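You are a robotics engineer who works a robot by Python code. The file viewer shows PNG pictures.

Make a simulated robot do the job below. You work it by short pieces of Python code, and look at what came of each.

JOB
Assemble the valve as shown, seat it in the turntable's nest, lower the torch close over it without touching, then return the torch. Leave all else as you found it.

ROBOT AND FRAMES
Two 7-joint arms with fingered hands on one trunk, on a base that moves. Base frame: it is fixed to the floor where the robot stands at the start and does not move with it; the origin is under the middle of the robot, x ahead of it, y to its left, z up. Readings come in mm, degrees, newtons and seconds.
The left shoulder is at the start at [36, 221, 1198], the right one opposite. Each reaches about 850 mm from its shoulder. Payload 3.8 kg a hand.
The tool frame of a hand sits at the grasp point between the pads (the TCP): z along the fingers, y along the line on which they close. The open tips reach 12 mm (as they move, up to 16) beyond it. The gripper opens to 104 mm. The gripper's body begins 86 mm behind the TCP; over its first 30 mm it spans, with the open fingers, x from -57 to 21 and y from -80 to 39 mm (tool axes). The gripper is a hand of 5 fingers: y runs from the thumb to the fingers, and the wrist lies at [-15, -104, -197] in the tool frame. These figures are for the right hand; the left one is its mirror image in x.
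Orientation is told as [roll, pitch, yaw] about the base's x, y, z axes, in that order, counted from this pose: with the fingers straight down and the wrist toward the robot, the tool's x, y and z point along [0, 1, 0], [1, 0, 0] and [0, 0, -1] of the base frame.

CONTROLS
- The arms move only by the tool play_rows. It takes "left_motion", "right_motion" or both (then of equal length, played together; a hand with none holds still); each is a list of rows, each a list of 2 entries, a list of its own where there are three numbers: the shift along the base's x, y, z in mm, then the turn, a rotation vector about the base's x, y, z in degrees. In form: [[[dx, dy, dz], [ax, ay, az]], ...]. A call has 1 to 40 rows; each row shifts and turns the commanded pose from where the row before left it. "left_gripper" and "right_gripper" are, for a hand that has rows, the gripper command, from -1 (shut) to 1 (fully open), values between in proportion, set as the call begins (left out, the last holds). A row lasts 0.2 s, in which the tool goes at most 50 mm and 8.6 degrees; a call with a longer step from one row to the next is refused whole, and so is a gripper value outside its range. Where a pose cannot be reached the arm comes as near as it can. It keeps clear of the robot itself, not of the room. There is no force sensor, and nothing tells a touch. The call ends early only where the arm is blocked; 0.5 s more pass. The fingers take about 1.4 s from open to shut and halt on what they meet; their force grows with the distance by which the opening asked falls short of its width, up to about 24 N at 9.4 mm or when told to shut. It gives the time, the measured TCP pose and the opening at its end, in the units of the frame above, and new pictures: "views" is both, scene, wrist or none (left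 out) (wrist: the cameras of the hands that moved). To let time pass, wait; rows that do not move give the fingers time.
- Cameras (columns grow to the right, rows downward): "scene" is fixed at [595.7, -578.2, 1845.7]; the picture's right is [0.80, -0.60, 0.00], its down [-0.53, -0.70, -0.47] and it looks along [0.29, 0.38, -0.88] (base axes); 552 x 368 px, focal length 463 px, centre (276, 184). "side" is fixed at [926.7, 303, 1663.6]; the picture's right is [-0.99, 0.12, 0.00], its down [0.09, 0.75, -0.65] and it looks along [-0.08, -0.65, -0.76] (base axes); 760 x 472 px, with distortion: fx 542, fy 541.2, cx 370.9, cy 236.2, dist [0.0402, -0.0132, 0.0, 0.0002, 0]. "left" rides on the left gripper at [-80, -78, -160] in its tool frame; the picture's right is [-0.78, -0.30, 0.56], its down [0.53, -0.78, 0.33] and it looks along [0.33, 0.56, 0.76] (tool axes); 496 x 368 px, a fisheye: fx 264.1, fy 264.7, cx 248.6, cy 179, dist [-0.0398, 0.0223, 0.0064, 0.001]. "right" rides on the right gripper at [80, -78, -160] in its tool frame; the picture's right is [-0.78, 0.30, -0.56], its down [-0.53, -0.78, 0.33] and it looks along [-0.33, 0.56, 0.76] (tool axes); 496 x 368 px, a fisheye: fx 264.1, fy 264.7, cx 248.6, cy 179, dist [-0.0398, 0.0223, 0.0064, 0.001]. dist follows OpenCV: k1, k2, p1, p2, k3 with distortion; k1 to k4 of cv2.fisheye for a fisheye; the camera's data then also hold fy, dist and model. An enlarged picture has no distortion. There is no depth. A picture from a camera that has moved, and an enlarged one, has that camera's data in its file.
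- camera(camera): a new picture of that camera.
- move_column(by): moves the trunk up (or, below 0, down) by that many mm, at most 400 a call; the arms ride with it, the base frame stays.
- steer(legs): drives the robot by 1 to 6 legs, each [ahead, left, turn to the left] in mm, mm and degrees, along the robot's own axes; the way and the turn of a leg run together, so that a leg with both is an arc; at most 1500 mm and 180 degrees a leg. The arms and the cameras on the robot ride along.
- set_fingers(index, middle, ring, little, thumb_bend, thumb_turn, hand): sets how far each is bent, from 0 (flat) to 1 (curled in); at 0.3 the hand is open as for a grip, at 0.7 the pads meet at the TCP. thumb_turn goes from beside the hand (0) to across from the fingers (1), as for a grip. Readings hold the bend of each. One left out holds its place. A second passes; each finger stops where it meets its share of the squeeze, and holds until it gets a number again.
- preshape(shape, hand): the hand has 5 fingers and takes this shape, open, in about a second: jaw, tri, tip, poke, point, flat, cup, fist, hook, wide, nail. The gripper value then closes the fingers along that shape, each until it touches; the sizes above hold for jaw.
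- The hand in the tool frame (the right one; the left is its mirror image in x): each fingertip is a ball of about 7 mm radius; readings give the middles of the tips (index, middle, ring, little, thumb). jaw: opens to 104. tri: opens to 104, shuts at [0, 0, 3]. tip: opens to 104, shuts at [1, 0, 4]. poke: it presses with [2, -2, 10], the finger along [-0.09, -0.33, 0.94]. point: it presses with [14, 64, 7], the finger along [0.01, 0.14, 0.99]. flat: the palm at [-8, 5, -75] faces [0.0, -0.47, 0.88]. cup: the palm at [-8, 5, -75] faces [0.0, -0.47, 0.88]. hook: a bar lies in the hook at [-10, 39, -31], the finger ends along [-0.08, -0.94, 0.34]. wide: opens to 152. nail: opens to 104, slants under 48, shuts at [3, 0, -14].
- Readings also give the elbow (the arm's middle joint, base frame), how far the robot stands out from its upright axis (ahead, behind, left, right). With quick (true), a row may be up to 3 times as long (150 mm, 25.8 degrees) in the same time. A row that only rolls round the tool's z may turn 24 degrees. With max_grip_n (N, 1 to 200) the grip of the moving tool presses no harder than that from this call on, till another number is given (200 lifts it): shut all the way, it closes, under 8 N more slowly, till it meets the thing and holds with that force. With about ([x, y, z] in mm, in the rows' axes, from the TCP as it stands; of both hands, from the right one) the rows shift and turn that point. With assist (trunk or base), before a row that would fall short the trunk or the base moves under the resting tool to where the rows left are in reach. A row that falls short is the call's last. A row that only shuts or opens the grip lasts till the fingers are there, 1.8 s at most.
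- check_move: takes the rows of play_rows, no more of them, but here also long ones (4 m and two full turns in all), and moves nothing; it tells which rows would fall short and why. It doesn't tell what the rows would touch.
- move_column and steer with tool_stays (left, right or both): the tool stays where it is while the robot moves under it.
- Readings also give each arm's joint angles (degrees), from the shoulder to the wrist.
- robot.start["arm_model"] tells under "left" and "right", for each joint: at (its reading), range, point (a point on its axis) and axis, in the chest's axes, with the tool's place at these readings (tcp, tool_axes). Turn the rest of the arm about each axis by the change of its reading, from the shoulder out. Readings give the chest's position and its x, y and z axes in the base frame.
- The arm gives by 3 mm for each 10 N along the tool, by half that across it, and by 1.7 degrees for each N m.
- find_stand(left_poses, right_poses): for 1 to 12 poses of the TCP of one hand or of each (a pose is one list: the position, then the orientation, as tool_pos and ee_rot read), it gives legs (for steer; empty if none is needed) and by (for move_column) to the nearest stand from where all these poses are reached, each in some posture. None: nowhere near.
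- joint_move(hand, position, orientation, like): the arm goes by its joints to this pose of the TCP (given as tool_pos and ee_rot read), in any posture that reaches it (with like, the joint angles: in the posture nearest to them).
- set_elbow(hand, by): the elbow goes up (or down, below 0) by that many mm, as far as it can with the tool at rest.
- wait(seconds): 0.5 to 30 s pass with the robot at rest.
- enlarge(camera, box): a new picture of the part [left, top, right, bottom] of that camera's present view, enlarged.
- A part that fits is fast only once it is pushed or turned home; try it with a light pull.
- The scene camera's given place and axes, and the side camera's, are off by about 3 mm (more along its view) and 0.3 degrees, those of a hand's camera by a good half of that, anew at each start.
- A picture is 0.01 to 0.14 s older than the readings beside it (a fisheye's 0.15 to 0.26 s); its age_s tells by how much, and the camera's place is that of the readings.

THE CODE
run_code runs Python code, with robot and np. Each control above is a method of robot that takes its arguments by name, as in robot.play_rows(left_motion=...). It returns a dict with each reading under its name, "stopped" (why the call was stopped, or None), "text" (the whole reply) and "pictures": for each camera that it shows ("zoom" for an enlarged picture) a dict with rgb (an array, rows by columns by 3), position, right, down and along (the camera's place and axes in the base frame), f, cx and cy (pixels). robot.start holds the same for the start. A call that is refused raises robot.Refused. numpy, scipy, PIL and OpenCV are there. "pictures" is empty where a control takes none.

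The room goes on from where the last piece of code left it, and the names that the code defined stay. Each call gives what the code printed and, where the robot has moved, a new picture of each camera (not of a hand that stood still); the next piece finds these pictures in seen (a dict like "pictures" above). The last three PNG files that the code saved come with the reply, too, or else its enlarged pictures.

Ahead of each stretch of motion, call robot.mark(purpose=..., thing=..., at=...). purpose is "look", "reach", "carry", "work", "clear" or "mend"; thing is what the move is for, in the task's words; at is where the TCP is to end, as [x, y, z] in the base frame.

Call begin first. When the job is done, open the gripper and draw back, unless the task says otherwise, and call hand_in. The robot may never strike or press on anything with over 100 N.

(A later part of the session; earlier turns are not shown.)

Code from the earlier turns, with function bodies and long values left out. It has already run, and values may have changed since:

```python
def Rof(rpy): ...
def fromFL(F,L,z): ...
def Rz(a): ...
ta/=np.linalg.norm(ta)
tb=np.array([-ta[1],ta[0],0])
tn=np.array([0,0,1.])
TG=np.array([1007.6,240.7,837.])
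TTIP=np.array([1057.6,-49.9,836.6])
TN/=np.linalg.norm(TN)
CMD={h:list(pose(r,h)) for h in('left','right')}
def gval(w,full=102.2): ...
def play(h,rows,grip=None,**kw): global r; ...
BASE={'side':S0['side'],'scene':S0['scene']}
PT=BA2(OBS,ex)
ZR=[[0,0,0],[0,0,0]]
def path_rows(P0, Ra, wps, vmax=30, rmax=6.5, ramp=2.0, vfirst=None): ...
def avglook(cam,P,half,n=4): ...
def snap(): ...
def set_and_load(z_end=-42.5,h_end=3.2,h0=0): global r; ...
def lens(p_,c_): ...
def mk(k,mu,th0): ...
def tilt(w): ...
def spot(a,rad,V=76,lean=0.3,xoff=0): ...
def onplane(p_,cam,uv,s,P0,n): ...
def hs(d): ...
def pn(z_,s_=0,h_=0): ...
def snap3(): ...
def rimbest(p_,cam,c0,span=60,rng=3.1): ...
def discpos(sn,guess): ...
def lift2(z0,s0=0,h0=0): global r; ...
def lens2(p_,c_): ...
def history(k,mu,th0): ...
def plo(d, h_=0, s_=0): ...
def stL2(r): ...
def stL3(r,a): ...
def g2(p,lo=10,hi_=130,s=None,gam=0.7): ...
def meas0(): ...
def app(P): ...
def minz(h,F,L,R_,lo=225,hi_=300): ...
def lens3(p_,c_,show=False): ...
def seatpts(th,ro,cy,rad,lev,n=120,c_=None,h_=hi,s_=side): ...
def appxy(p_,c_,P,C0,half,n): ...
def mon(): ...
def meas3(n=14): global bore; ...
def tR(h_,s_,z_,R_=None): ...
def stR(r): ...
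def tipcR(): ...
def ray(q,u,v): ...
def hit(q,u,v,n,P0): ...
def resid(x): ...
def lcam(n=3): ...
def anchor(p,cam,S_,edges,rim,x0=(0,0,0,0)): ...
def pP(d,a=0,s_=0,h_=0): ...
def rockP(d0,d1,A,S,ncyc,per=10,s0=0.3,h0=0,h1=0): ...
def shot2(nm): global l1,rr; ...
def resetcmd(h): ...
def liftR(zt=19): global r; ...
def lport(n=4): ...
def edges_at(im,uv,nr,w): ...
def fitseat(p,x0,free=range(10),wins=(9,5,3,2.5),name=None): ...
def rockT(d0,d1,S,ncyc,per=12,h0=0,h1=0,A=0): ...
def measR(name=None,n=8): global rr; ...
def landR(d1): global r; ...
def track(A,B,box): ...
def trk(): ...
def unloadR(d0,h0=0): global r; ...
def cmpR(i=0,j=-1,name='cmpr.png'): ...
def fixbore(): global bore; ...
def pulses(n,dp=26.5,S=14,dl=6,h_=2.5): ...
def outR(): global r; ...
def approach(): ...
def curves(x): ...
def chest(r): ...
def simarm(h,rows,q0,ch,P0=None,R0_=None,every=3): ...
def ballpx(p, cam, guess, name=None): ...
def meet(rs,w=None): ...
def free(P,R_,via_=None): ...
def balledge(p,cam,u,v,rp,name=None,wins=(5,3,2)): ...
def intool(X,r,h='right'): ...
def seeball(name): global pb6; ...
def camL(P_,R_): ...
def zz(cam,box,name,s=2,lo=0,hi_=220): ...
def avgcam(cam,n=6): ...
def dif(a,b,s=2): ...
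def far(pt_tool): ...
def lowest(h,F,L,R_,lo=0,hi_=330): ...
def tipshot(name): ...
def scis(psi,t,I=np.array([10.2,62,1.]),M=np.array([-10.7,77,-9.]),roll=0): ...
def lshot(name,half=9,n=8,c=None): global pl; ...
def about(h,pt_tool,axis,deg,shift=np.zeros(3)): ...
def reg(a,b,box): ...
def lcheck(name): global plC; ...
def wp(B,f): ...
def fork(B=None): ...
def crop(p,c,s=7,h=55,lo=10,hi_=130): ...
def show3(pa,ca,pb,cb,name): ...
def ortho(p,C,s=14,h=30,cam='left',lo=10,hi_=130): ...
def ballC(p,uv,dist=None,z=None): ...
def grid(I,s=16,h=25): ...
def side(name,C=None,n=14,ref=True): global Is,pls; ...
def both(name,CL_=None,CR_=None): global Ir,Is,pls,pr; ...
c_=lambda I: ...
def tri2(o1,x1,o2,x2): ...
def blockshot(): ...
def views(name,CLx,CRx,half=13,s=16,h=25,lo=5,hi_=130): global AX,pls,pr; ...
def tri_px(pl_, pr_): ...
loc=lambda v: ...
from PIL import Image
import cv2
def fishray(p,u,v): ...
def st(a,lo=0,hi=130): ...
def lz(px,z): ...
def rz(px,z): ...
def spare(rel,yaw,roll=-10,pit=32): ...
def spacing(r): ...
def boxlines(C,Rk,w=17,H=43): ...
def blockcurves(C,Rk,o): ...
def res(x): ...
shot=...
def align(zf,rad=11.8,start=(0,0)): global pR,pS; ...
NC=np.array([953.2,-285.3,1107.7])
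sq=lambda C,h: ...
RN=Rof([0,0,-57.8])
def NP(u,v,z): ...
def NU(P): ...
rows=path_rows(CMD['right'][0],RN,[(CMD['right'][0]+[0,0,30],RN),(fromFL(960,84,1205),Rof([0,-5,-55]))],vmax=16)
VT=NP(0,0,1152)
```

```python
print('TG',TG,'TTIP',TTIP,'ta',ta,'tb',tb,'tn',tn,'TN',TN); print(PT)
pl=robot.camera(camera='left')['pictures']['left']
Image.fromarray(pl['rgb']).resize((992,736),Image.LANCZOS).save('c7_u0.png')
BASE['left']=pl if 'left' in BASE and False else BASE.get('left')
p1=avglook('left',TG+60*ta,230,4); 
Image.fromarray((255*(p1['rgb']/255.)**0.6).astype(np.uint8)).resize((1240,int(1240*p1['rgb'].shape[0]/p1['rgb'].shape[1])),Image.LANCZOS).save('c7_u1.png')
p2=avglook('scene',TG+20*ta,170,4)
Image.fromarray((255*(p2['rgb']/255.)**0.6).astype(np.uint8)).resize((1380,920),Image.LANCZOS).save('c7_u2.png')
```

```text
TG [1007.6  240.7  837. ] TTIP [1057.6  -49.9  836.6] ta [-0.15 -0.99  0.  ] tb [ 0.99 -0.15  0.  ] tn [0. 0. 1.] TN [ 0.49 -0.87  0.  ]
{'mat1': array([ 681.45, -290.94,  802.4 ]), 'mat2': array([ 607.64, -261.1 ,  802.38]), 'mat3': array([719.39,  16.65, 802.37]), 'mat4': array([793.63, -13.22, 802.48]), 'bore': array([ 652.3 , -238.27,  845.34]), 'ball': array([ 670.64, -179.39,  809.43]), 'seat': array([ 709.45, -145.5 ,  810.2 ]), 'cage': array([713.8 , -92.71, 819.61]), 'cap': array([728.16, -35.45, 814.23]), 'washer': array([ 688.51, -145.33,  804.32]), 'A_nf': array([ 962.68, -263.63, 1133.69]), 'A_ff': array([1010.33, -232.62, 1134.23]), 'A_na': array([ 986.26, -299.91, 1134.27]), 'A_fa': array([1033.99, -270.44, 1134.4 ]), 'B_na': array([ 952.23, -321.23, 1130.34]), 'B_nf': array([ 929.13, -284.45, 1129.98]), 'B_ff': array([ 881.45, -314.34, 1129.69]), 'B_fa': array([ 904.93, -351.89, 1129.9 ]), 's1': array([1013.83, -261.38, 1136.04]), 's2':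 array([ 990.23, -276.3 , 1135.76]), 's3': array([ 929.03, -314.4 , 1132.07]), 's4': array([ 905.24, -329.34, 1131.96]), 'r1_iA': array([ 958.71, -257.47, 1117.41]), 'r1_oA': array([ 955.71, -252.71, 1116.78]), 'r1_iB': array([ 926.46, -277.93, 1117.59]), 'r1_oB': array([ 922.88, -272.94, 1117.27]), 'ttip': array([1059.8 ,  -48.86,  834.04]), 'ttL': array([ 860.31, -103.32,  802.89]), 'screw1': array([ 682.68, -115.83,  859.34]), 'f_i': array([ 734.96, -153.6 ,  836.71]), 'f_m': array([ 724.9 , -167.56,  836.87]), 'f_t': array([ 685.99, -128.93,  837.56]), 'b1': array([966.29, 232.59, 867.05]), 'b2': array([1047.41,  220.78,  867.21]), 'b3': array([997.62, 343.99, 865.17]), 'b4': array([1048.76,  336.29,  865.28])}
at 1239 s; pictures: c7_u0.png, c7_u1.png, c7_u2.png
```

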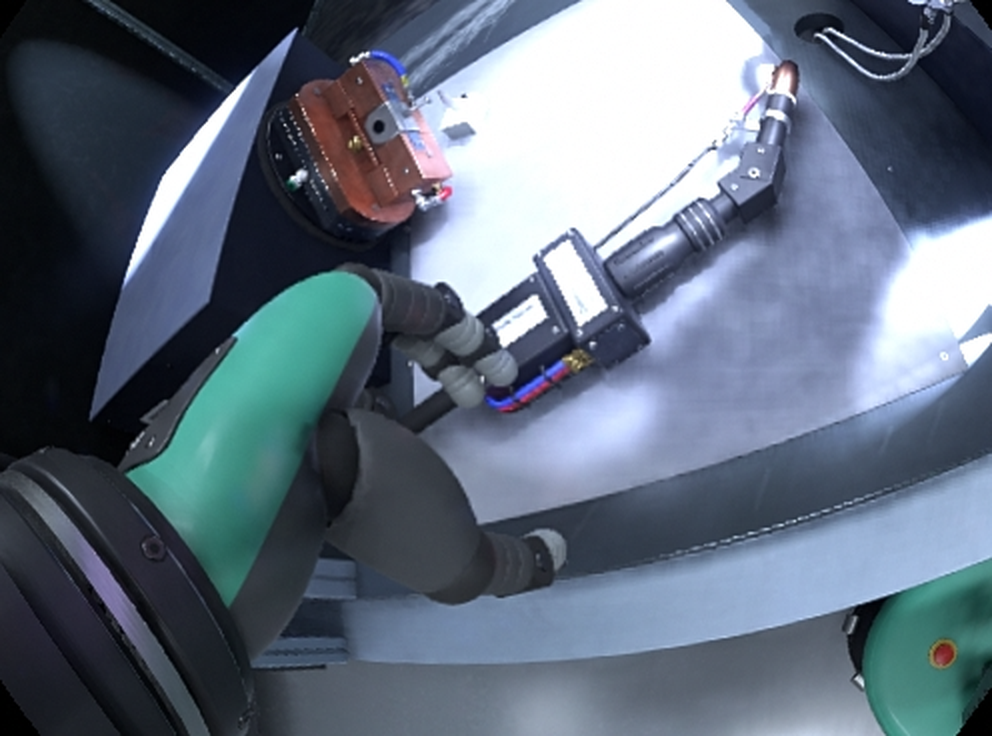

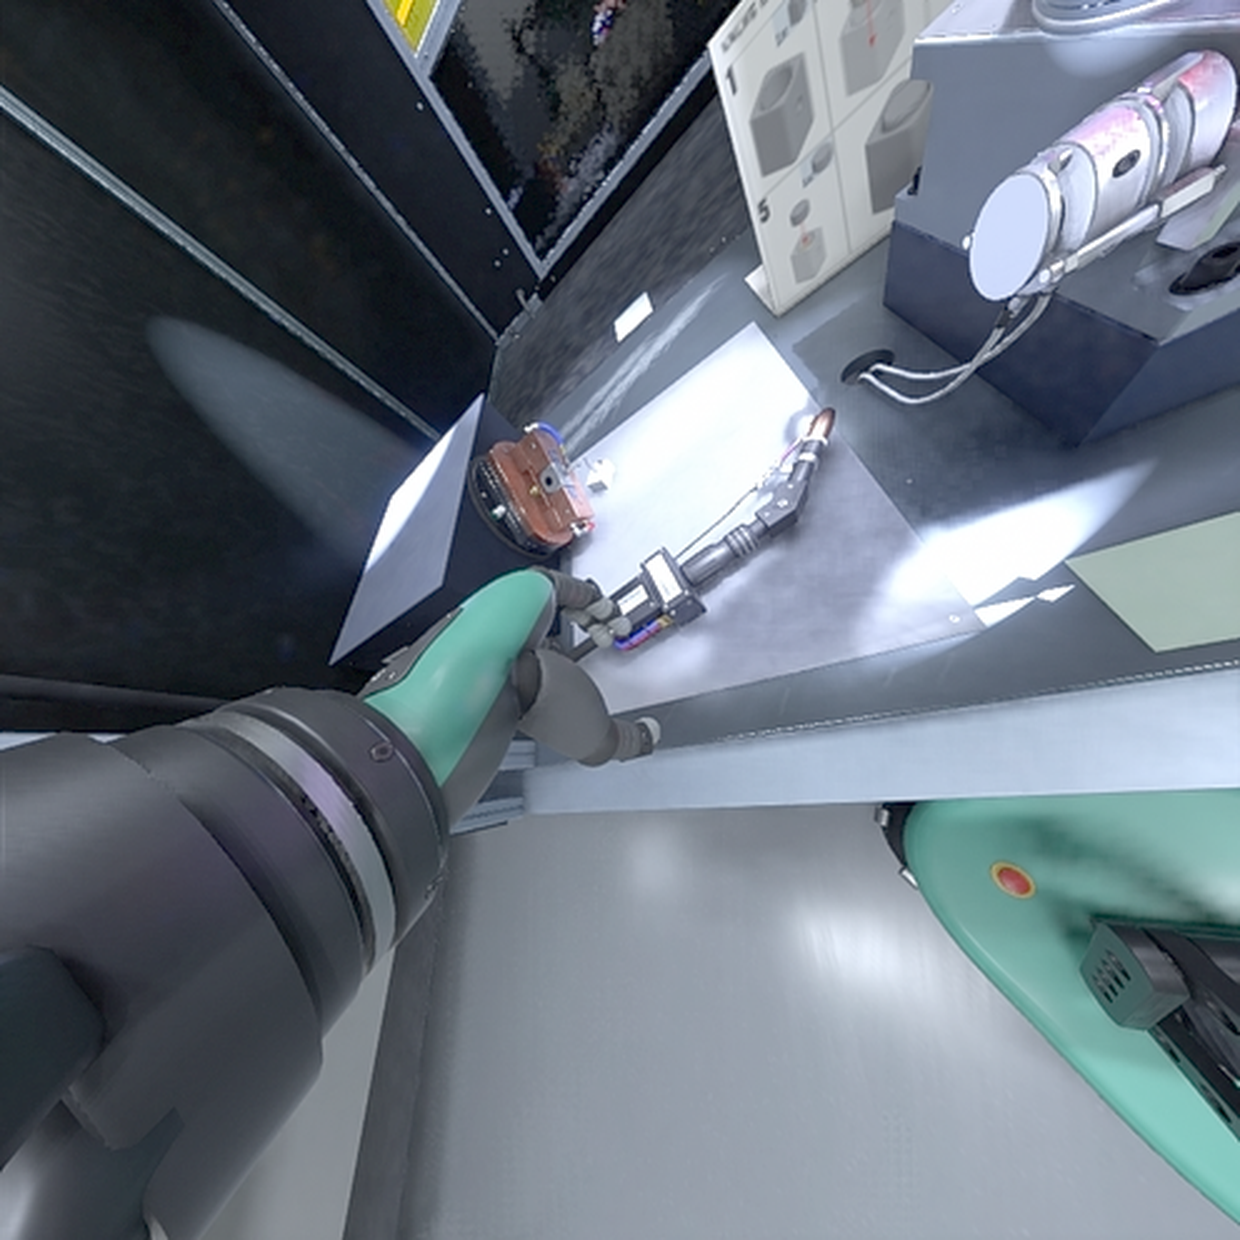

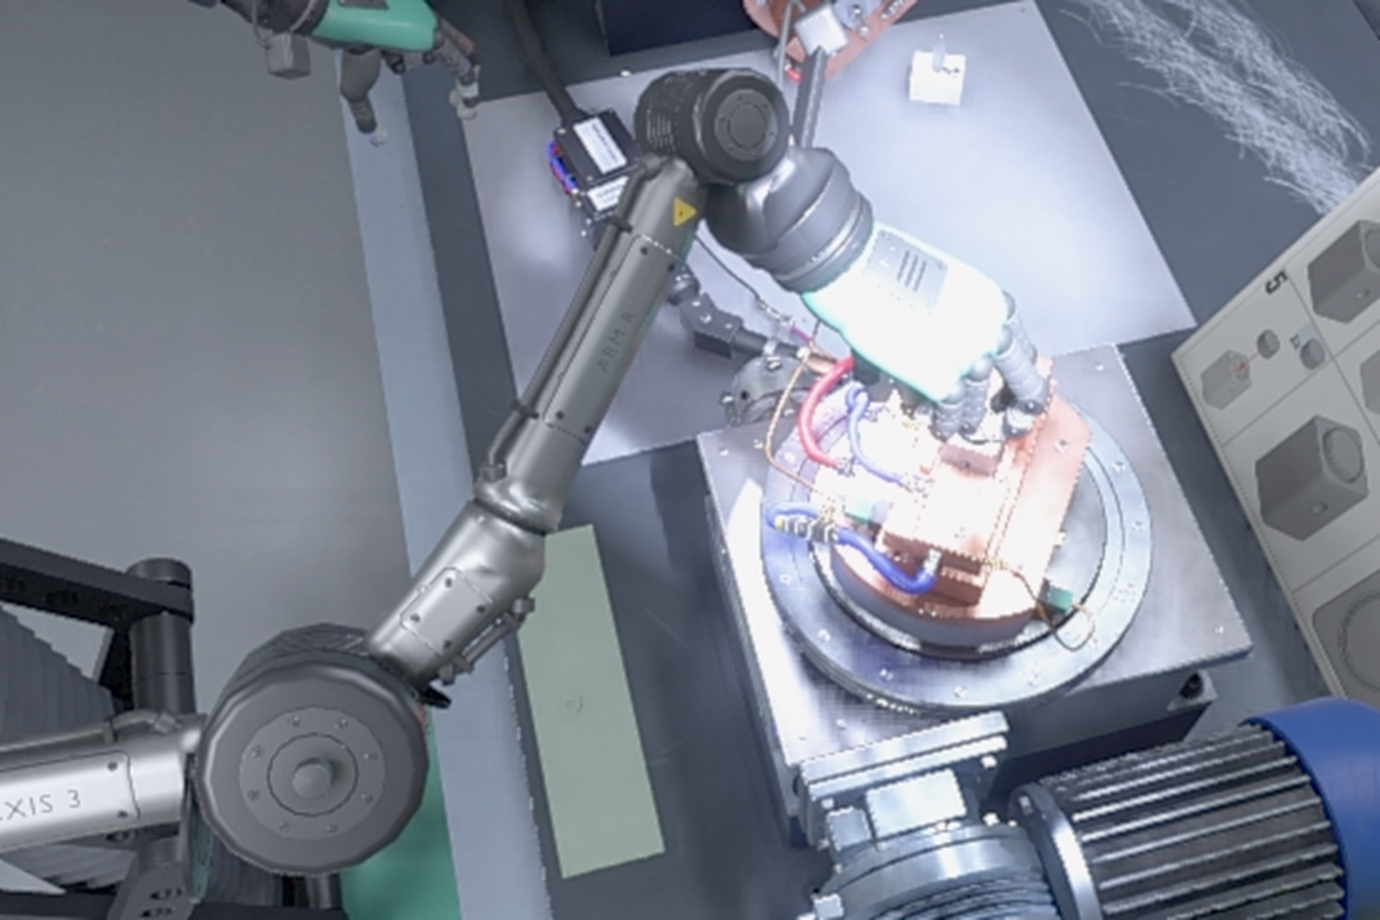

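```python
BASE['left']=None
def sv(p,name,g=0.7,W=1200): Image.fromarray((255*(p['rgb']/255.)**g).astype(np.uint8)).resize((W,int(W*p['rgb'].shape[0]/p['rgb'].shape[1])),Image.LANCZOS).save(name)
q1=avglook('left',TG+10*ta,62,5); sv(q1,'c7_u3.png')
q2=avglook('left',TG+190*ta+30*tb,56,5); sv(q2,'c7_u4.png')
q3=avglook('left',TG-170*ta,56,5); sv(q3,'c7_u5.png',0.5)
```

```text
at 1239 s; pictures: c7_u3.png, c7_u4.png, c7_u5.png
```

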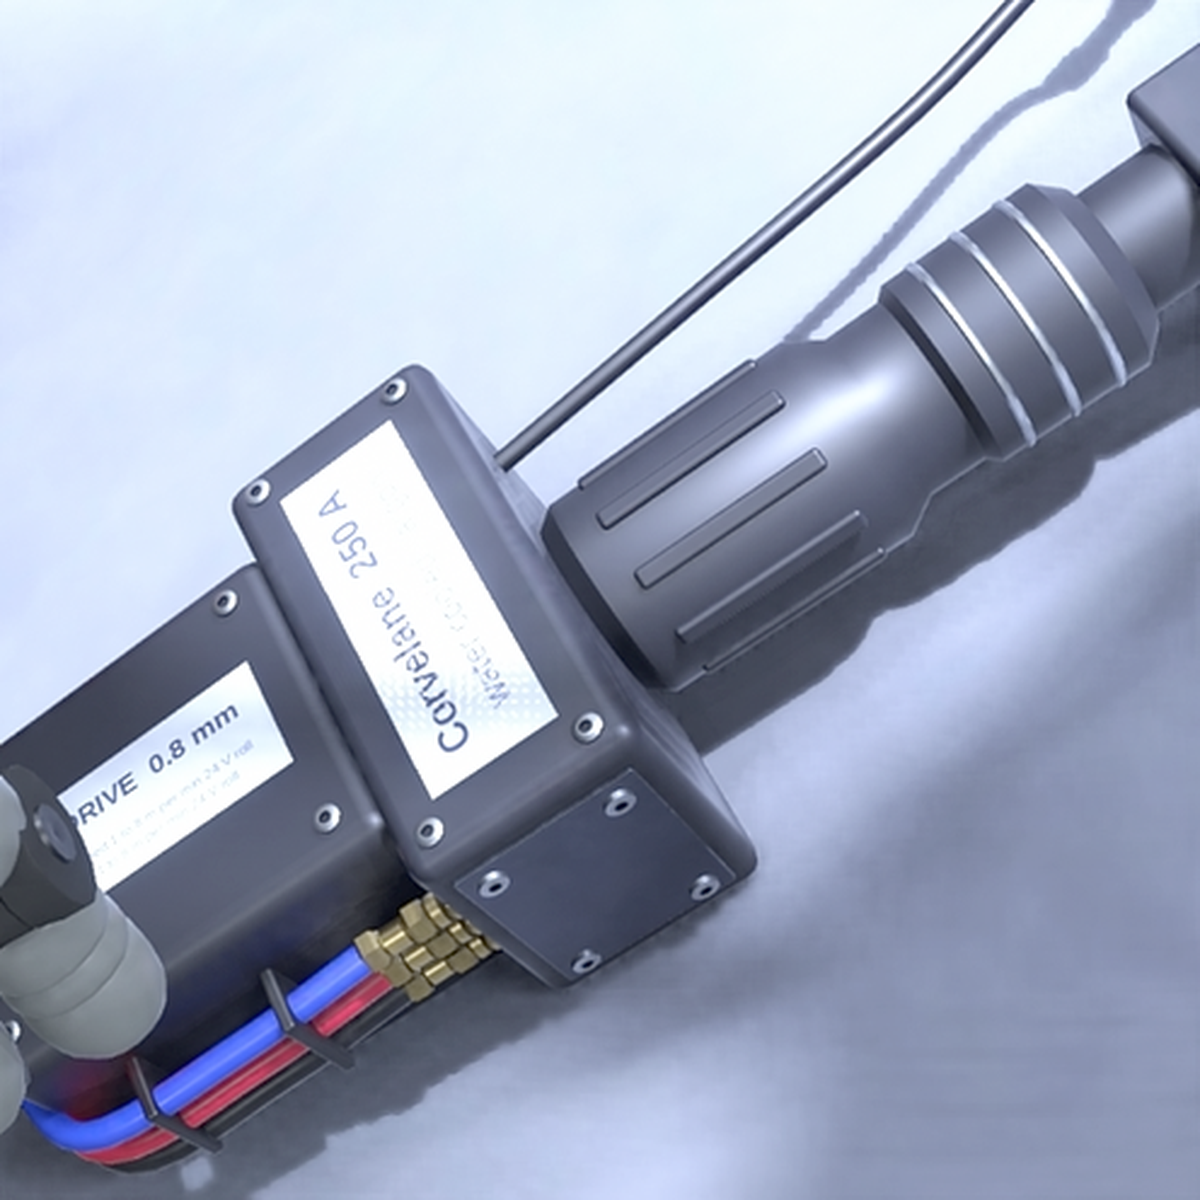

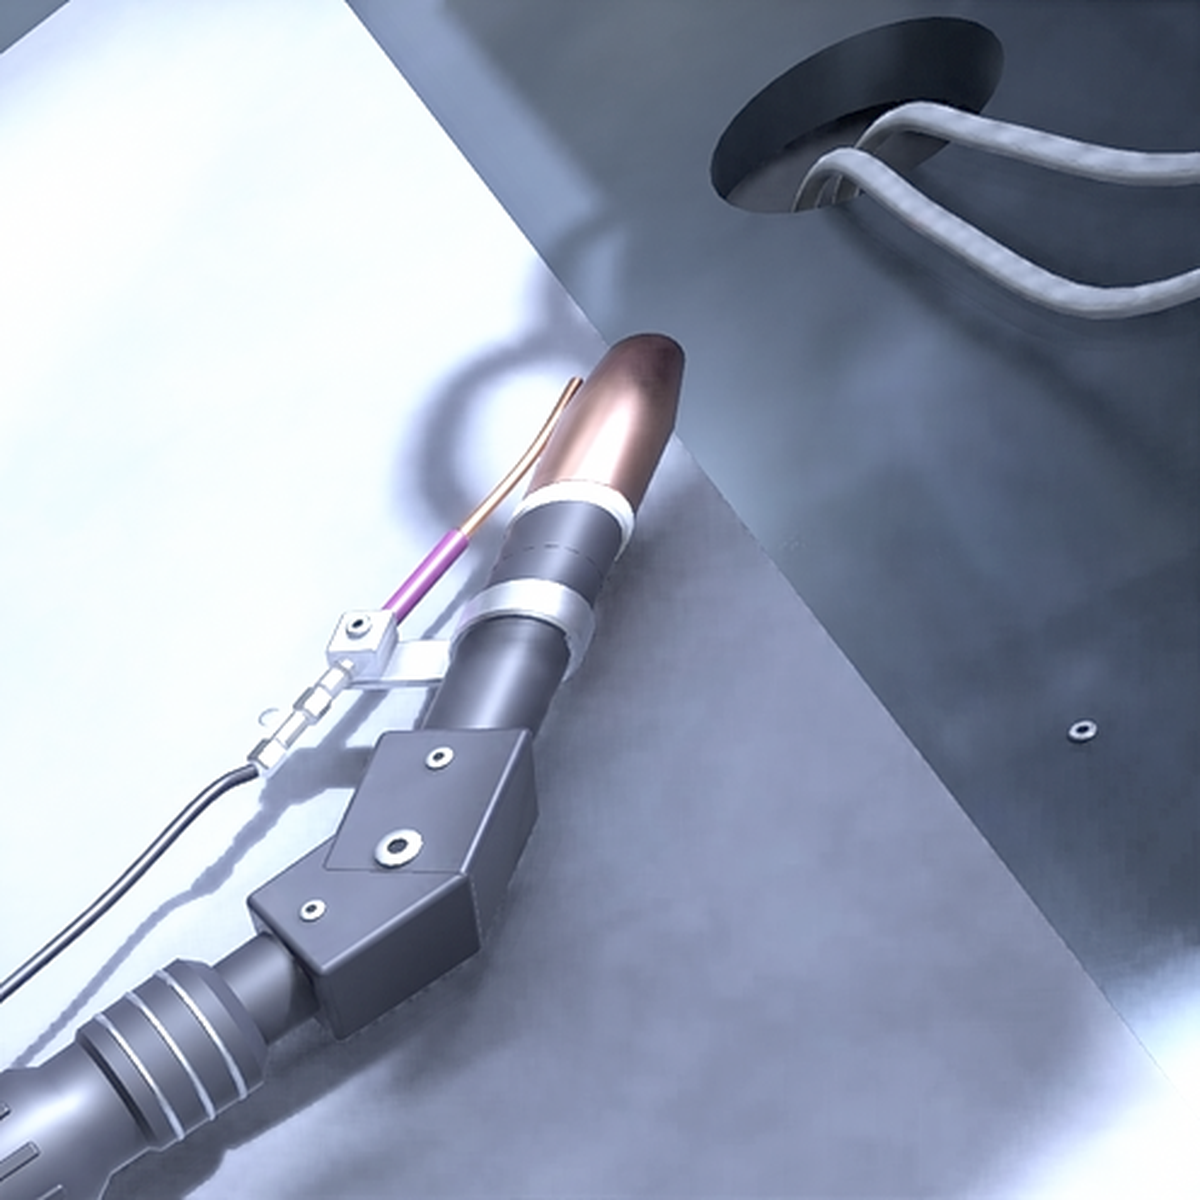

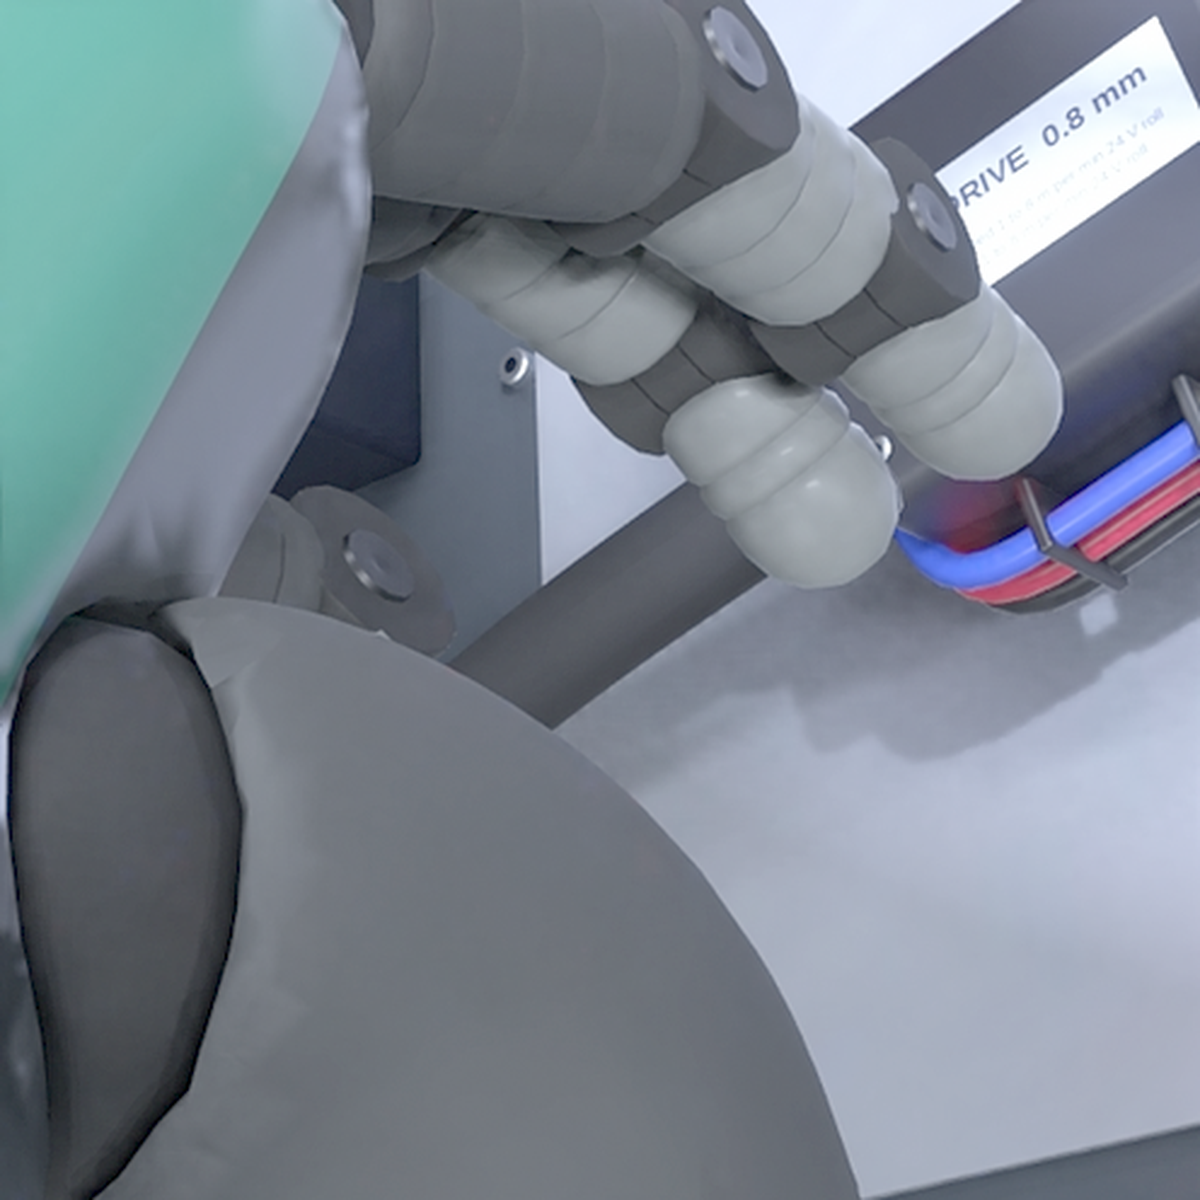

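```python
sp=robot.start['pictures']; print(sp.keys())
ims=[np.array(Image.fromarray((255*(sp[c]['rgb']/255.)**0.6).astype(np.uint8)).resize((992,736),Image.LANCZOS)) for c in ('left','right') if c in sp]
Image.fromarray(np.hstack(ims)).save('c7_v0.png')
for c in sp: print(c,sp[c]['position'],sp[c]['along'])
import os,glob
fs=sorted(glob.glob('/workdir/runs/start0/**/*',recursive=True),key=os.path.getmtime); print(len(fs)); print([os.path.relpath(f,'/workdir/runs/start0') for f in fs[:60]])
```

```text
dict_keys(['scene', 'right', 'left', 'side'])
scene [ 595.7 -578.2 1845.7] [ 0.29  0.38 -0.88]
right [ 329.2 -355.2 1136.4] [ 0.56 -0.33 -0.76]
left [ 448.9  -56.5 1107.5] [ 0.56  0.33 -0.76]
side [ 926.7  303.  1663.6] [-0.08 -0.65 -0.76]
14157
['now.json', 'pics/2211_right.json', 'pics/6573_left.json', 'pics/1779_zoom.png', 'pics/6479_side.json', 'pics/669_zoom.json', 'pics/3679_left.png', 'pics/2163_right.json', 'pics/3819_right.png', 'pics/1725_zoom.png', 'pics/7165_side.json', 'pics/294_right.json', 'pics/6269_zoom.png', 'pics/011_zoom.png', 'pics/4567_left.json', 'pics/1335_left.png', 'pics/4885_zoom.png', 'pics/1172_right.json', 'pics/3522_zoom.json', 'pics/1369_zoom.json', 'pics/106_zoom.png', 'pics/2050_zoom.png', 'pics/5446_zoom.json', 'pics/4827_left.png', 'pics/4585_zoom.json', 'pics/6302_left.json', 'pics/1073_zoom.json', 'pics/1919_zoom.png', 'pics/1147_zoom.png', 'pics/4620_left.png', 'pics/4955_left.json', 'pics/1949_scene.png', 'pics/001_scene.png', 'pics/6193_right.png', 'pics/408_zoom.png', 'pics/122_zoom.png', 'pics/371_right.json', 'pics/366_zoom.png', 'pics/5701_left.json', 'pics/4852_zoom.png', 'pics/2940_right.png', 'pics/3976_left.json', 'pics/1095_right.json', 'pics/7495_right.json', 'pics/7525_right.json', 'pics/3606_left.json', 'pics/4318_left.json',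 'pics/786_zoom.png', 'pics/1669_zoom.json', 'pics/629_side.json', 'pics/7404_zoom.json', 'pics/681_zoom.json', 'pics/7245_right.png', 'pics/4381_zoom.json', 'pics/298_zoom.json', 'pics/1750_right.json', 'pics/2961_right.json', 'pics/4826_zoom.png', 'pics/2198_side.png', 'pics/5799_scene.png']
at 1239 s; pictures: c7_v0.png
```

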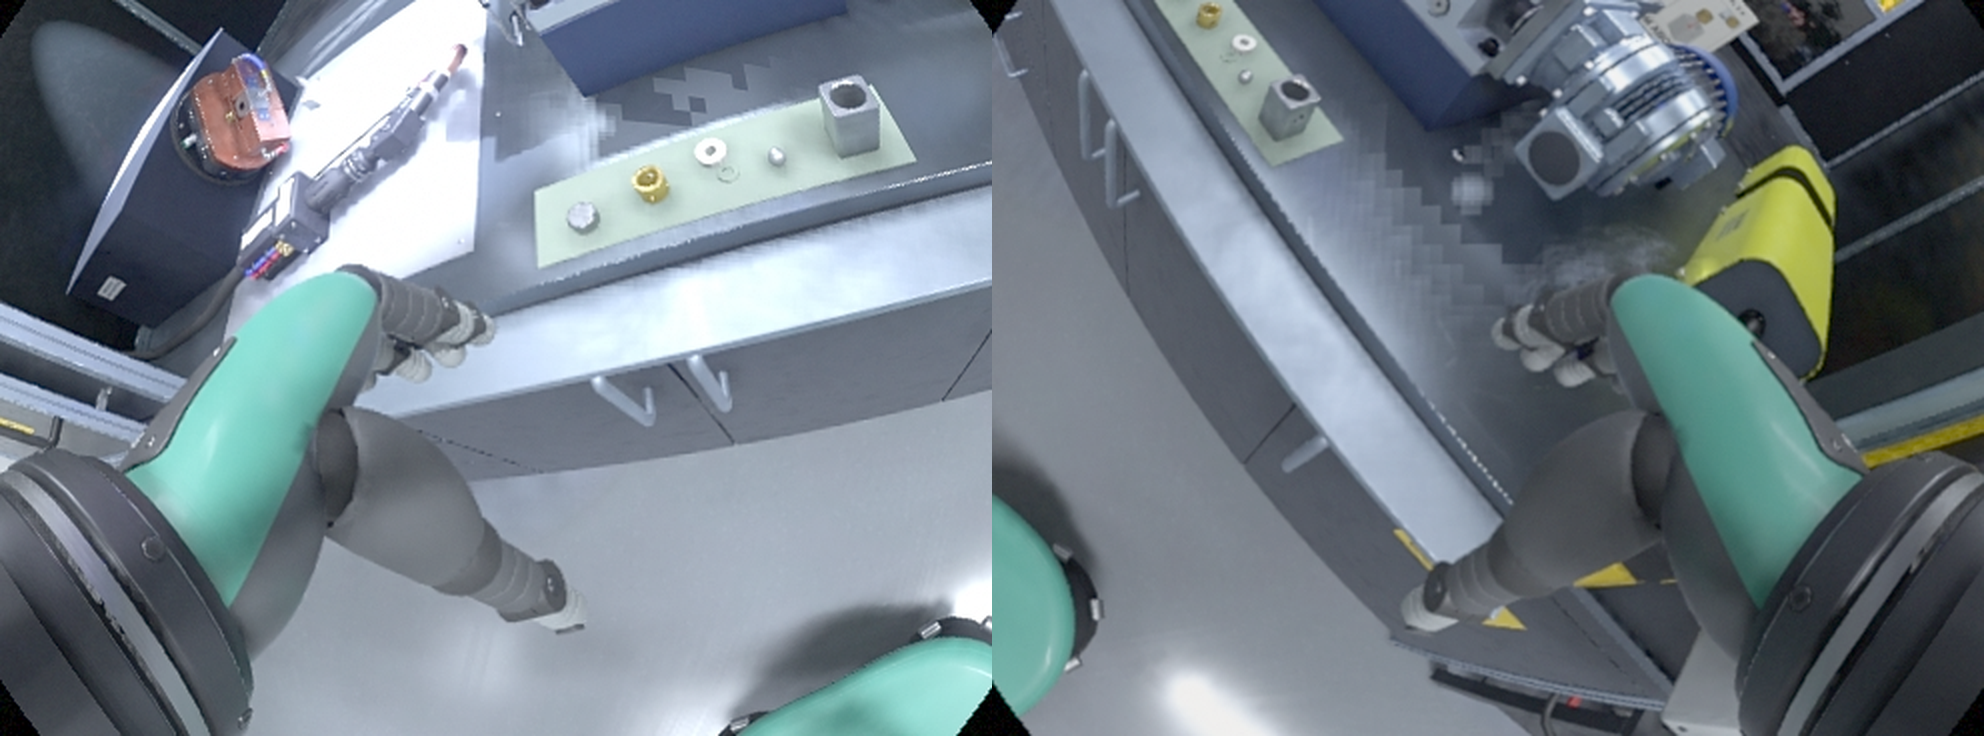

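```python
import json
js=glob.glob('/workdir/runs/start0/pics/*_left.json')+glob.glob('/workdir/runs/start0/pics/*_right.json')
print(len(js)); print(open(js[0]).read()[:600])
Q=np.array([1080,720,830.]); cand=[]; seenpos=set()
for f in js:
    d=json.load(open(f)); 
    try:
        o=np.array(d['position']); A=np.array([d['right'],d['down'],d['along']])
    except Exception as e: continue
    k=(f[-9:],)+tuple(np.round(o/25).astype(int))
    if k in seenpos: continue
    seenpos.add(k); v=A@(Q-o); th=np.arctan2(np.hypot(v[0],v[1]),v[2]); u=248.6+264*th*v[0]/np.hypot(v[0],v[1]); w=179+264*th*v[1]/np.hypot(v[0],v[1])
    if 5<u<491 and 5<w<363: cand.append((os.path.basename(f),np.round(o),round(u),round(w),round(np.linalg.norm(Q-o))))
for c in sorted(cand,key=lambda c:int(c[0].split('_')[0])): print(c)
```

```text
2875
{"position": [314.0, -36.3, 430.9], "right": [-0.3988, -0.8553, 0.3307], "down": [-0.7686, 0.1151, -0.6292], "along": [0.5001, -0.5052, -0.7033], "f": 264.1, "cx": 248.6, "cy": 179.0, "fy": 264.7, "dist": [-0.0398, 0.0223, 0.0064, 0.001], "model": "fisheye", "age_s": 0.23}
('000_left.json', array([ 449.,  -56., 1108.]), 75, 184, 1038)
('037_left.json', array([ 448.,  -57., 1226.]), 101, 194, 1077)
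('040_left.json', array([ 341.,  343., 1182.]), 153, 101, 901)
('063_left.json', array([ 798.,  236., 1182.]), 136, 330, 662)
('156_left.json', array([ 797.,  238., 1183.]), 137, 330, 661)
('2298_left.json', array([590., 348., 985.]), 134, 155, 635)
('2298_right.json', array([ 260., -373., 1039.]), 420, 99, 1382)
('2321_right.json', array([ 285., -352.,  879.]), 445, 83, 1335)
('2489_right.json', array([ 286., -353.,  679.]), 479, 63, 1343)
('2577_left.json', array([590., 348., 787.]), 66, 105, 617)
('2861_left.json', array([589., 348., 686.]), 33, 79, 633)
('2932_right.json', array([ 289., -360.,  630.]), 488, 56, 1354)
('2940_right.json', array([ 289., -360.,  928.]), 437, 86, 1342)
('3333_left.json', array([491., 394., 986.]), 153, 121, 691)
('3344_left.json', array([491., 395., 591.]), 36, 26, 714)
('7319_left.json', array([ 762.,  222., 1171.]), 127, 265, 682)
('7557_left.json', array([ 764.,  222., 1171.]), 127, 265, 681)
at 1239 s; pictures: none, as the robot has not moved
```

```python
def ld(n,g=0.5): return np.array(Image.fromarray((255*(np.array(Image.open(f'/workdir/runs/start0/pics/{n}.png').convert('RGB'))/255.)**g).astype(np.uint8)).resize((992,736),Image.LANCZOS))
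Image.fromarray(np.vstack([np.hstack([ld('040_left'),ld('2298_left')]),np.hstack([ld('3333_left'),ld('037_left')])])).save('c7_v1.png')
```

```text
at 1239 s; pictures: c7_v1.png
```

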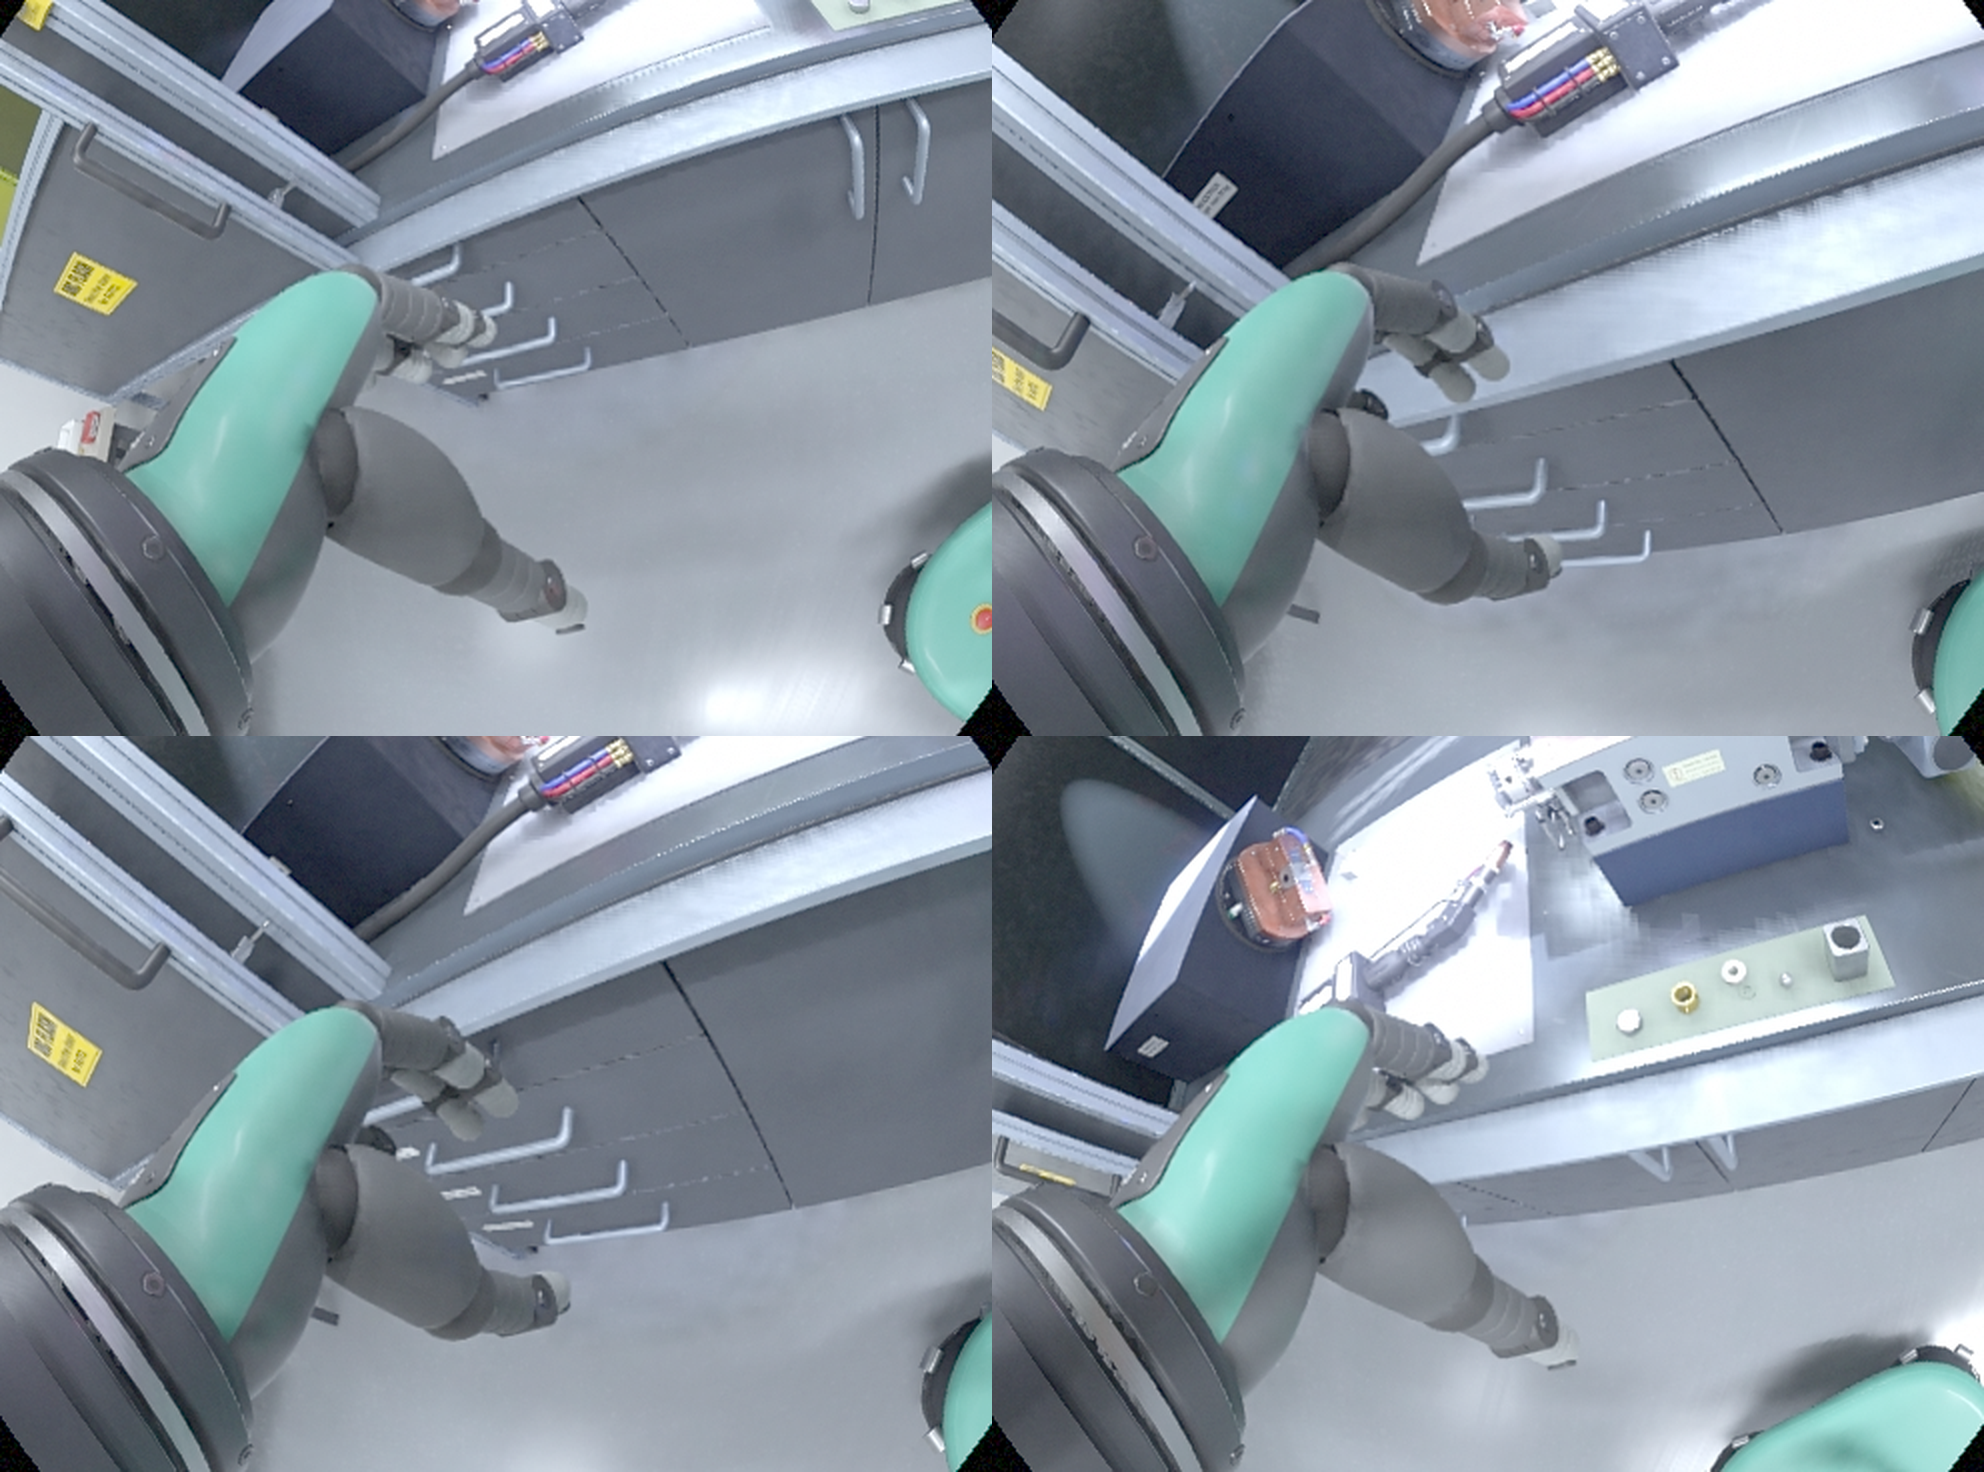

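```python
def crop(n,box,s=8,g=0.45):
    im=Image.open(f'/workdir/runs/start0/pics/{n}.png').convert('RGB').crop(box); x=(255*(np.array(im)/255.)**g).astype(np.uint8)
    return np.array(Image.fromarray(x).resize((x.shape[1]*s,x.shape[0]*s),Image.BICUBIC))
Image.fromarray(np.hstack([crop('000_left',(10,90,140,220),7),crop('037_left',(20,100,150,230),7)])).save('c7_v2.png')
print(sorted([os.path.basename(f) for f in glob.glob('/workdir/runs/start0/pics/0[0-6]?_*.png')]))
```

```text
['000_left.png', '000_right.png', '000_scene.png', '000_side.png', '001_left.png', '001_right.png', '001_scene.png', '001_side.png', '002_zoom.png', '003_zoom.png', '004_zoom.png', '005_zoom.png', '006_zoom.png', '007_zoom.png', '008_zoom.png', '009_zoom.png', '010_zoom.png', '011_zoom.png', '012_zoom.png', '013_zoom.png', '014_zoom.png', '015_zoom.png', '016_zoom.png', '017_zoom.png', '018_zoom.png', '019_zoom.png', '020_zoom.png', '021_zoom.png', '022_zoom.png', '023_zoom.png', '024_zoom.png', '025_zoom.png', '026_zoom.png', '027_zoom.png', '028_zoom.png', '029_zoom.png', '031_left.png', '031_right.png', '031_scene.png', '031_side.png', '032_zoom.png', '033_zoom.png', '034_zoom.png', '037_left.png', '037_right.png', '037_scene.png', '037_side.png', '040_left.png', '040_right.png', '040_scene.png', '040_side.png', '041_zoom.png', '042_zoom.png', '043_scene.png', '044_left.png', '044_right.png', '044_scene.png', '044_side.png', '046_right.png', '047_left.png', '048_zoom.png', '049_zoom.png', '050_left.png', '050_right.png', '050_scene.png', '050_side.png', '052_left.png', '052_right.png', '052_scene.png', '052_side.png', '053_zoom.png', '054_right.png', '055_zoom.png', '056_zoom.png', '057_right.png', '058_zoom.png', '060_zoom.png', '061_right.png', '062_zoom.png', '063_left.png', '063_right.png',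 '063_scene.png', '063_side.png', '064_right.png', '065_zoom.png', '066_right.png', '067_zoom.png', '068_right.png', '069_zoom.png']
at 1239 s; pictures: c7_v2.png
```

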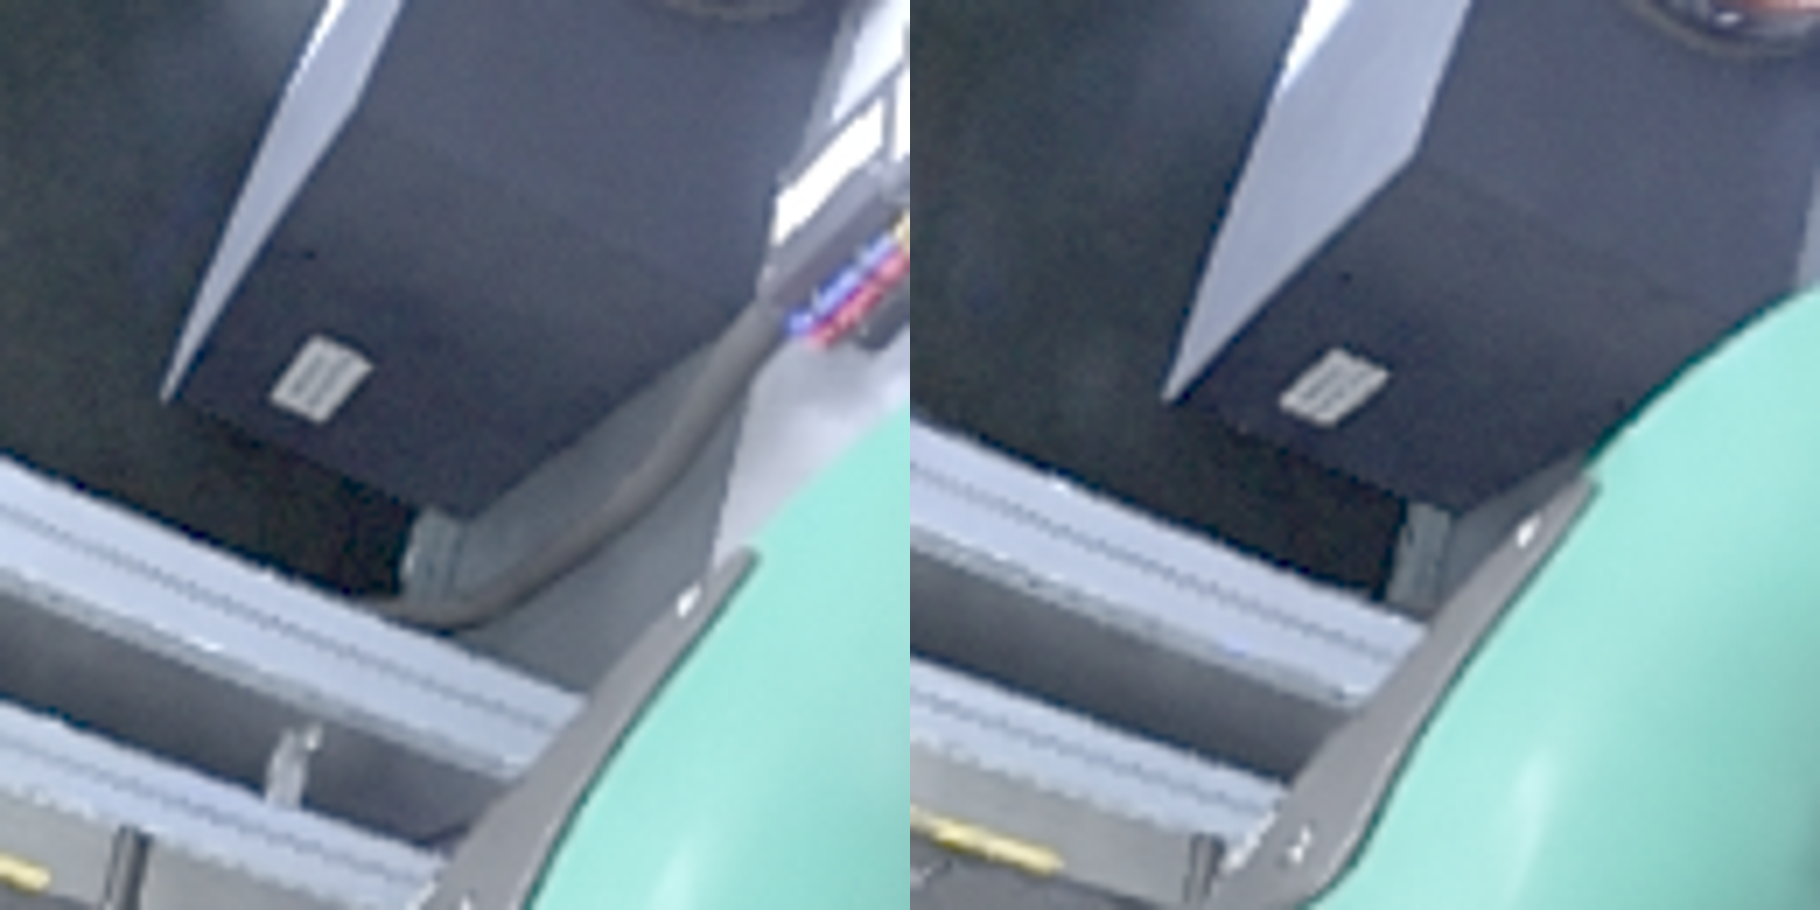

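```python
fs=[f for f in sorted(glob.glob('/workdir/runs/start0/pics/0[0-6]?_zoom.png'))]
th=[]
for f in fs:
    im=Image.open(f).convert('RGB').resize((300,220)); x=(255*(np.array(im)/255.)**0.6).astype(np.uint8).copy(); cv2.putText(x,os.path.basename(f)[:3],(5,22),0,0.8,(255,255,0),2); th.append(x)
while len(th)%7: th.append(np.zeros_like(th[0]))
Image.fromarray(np.vstack([np.hstack(th[i:i+7]) for i in range(0,len(th),7)])).save('c7_v3.png')
```

```text
at 1239 s; pictures: none, as the robot has not moved
```

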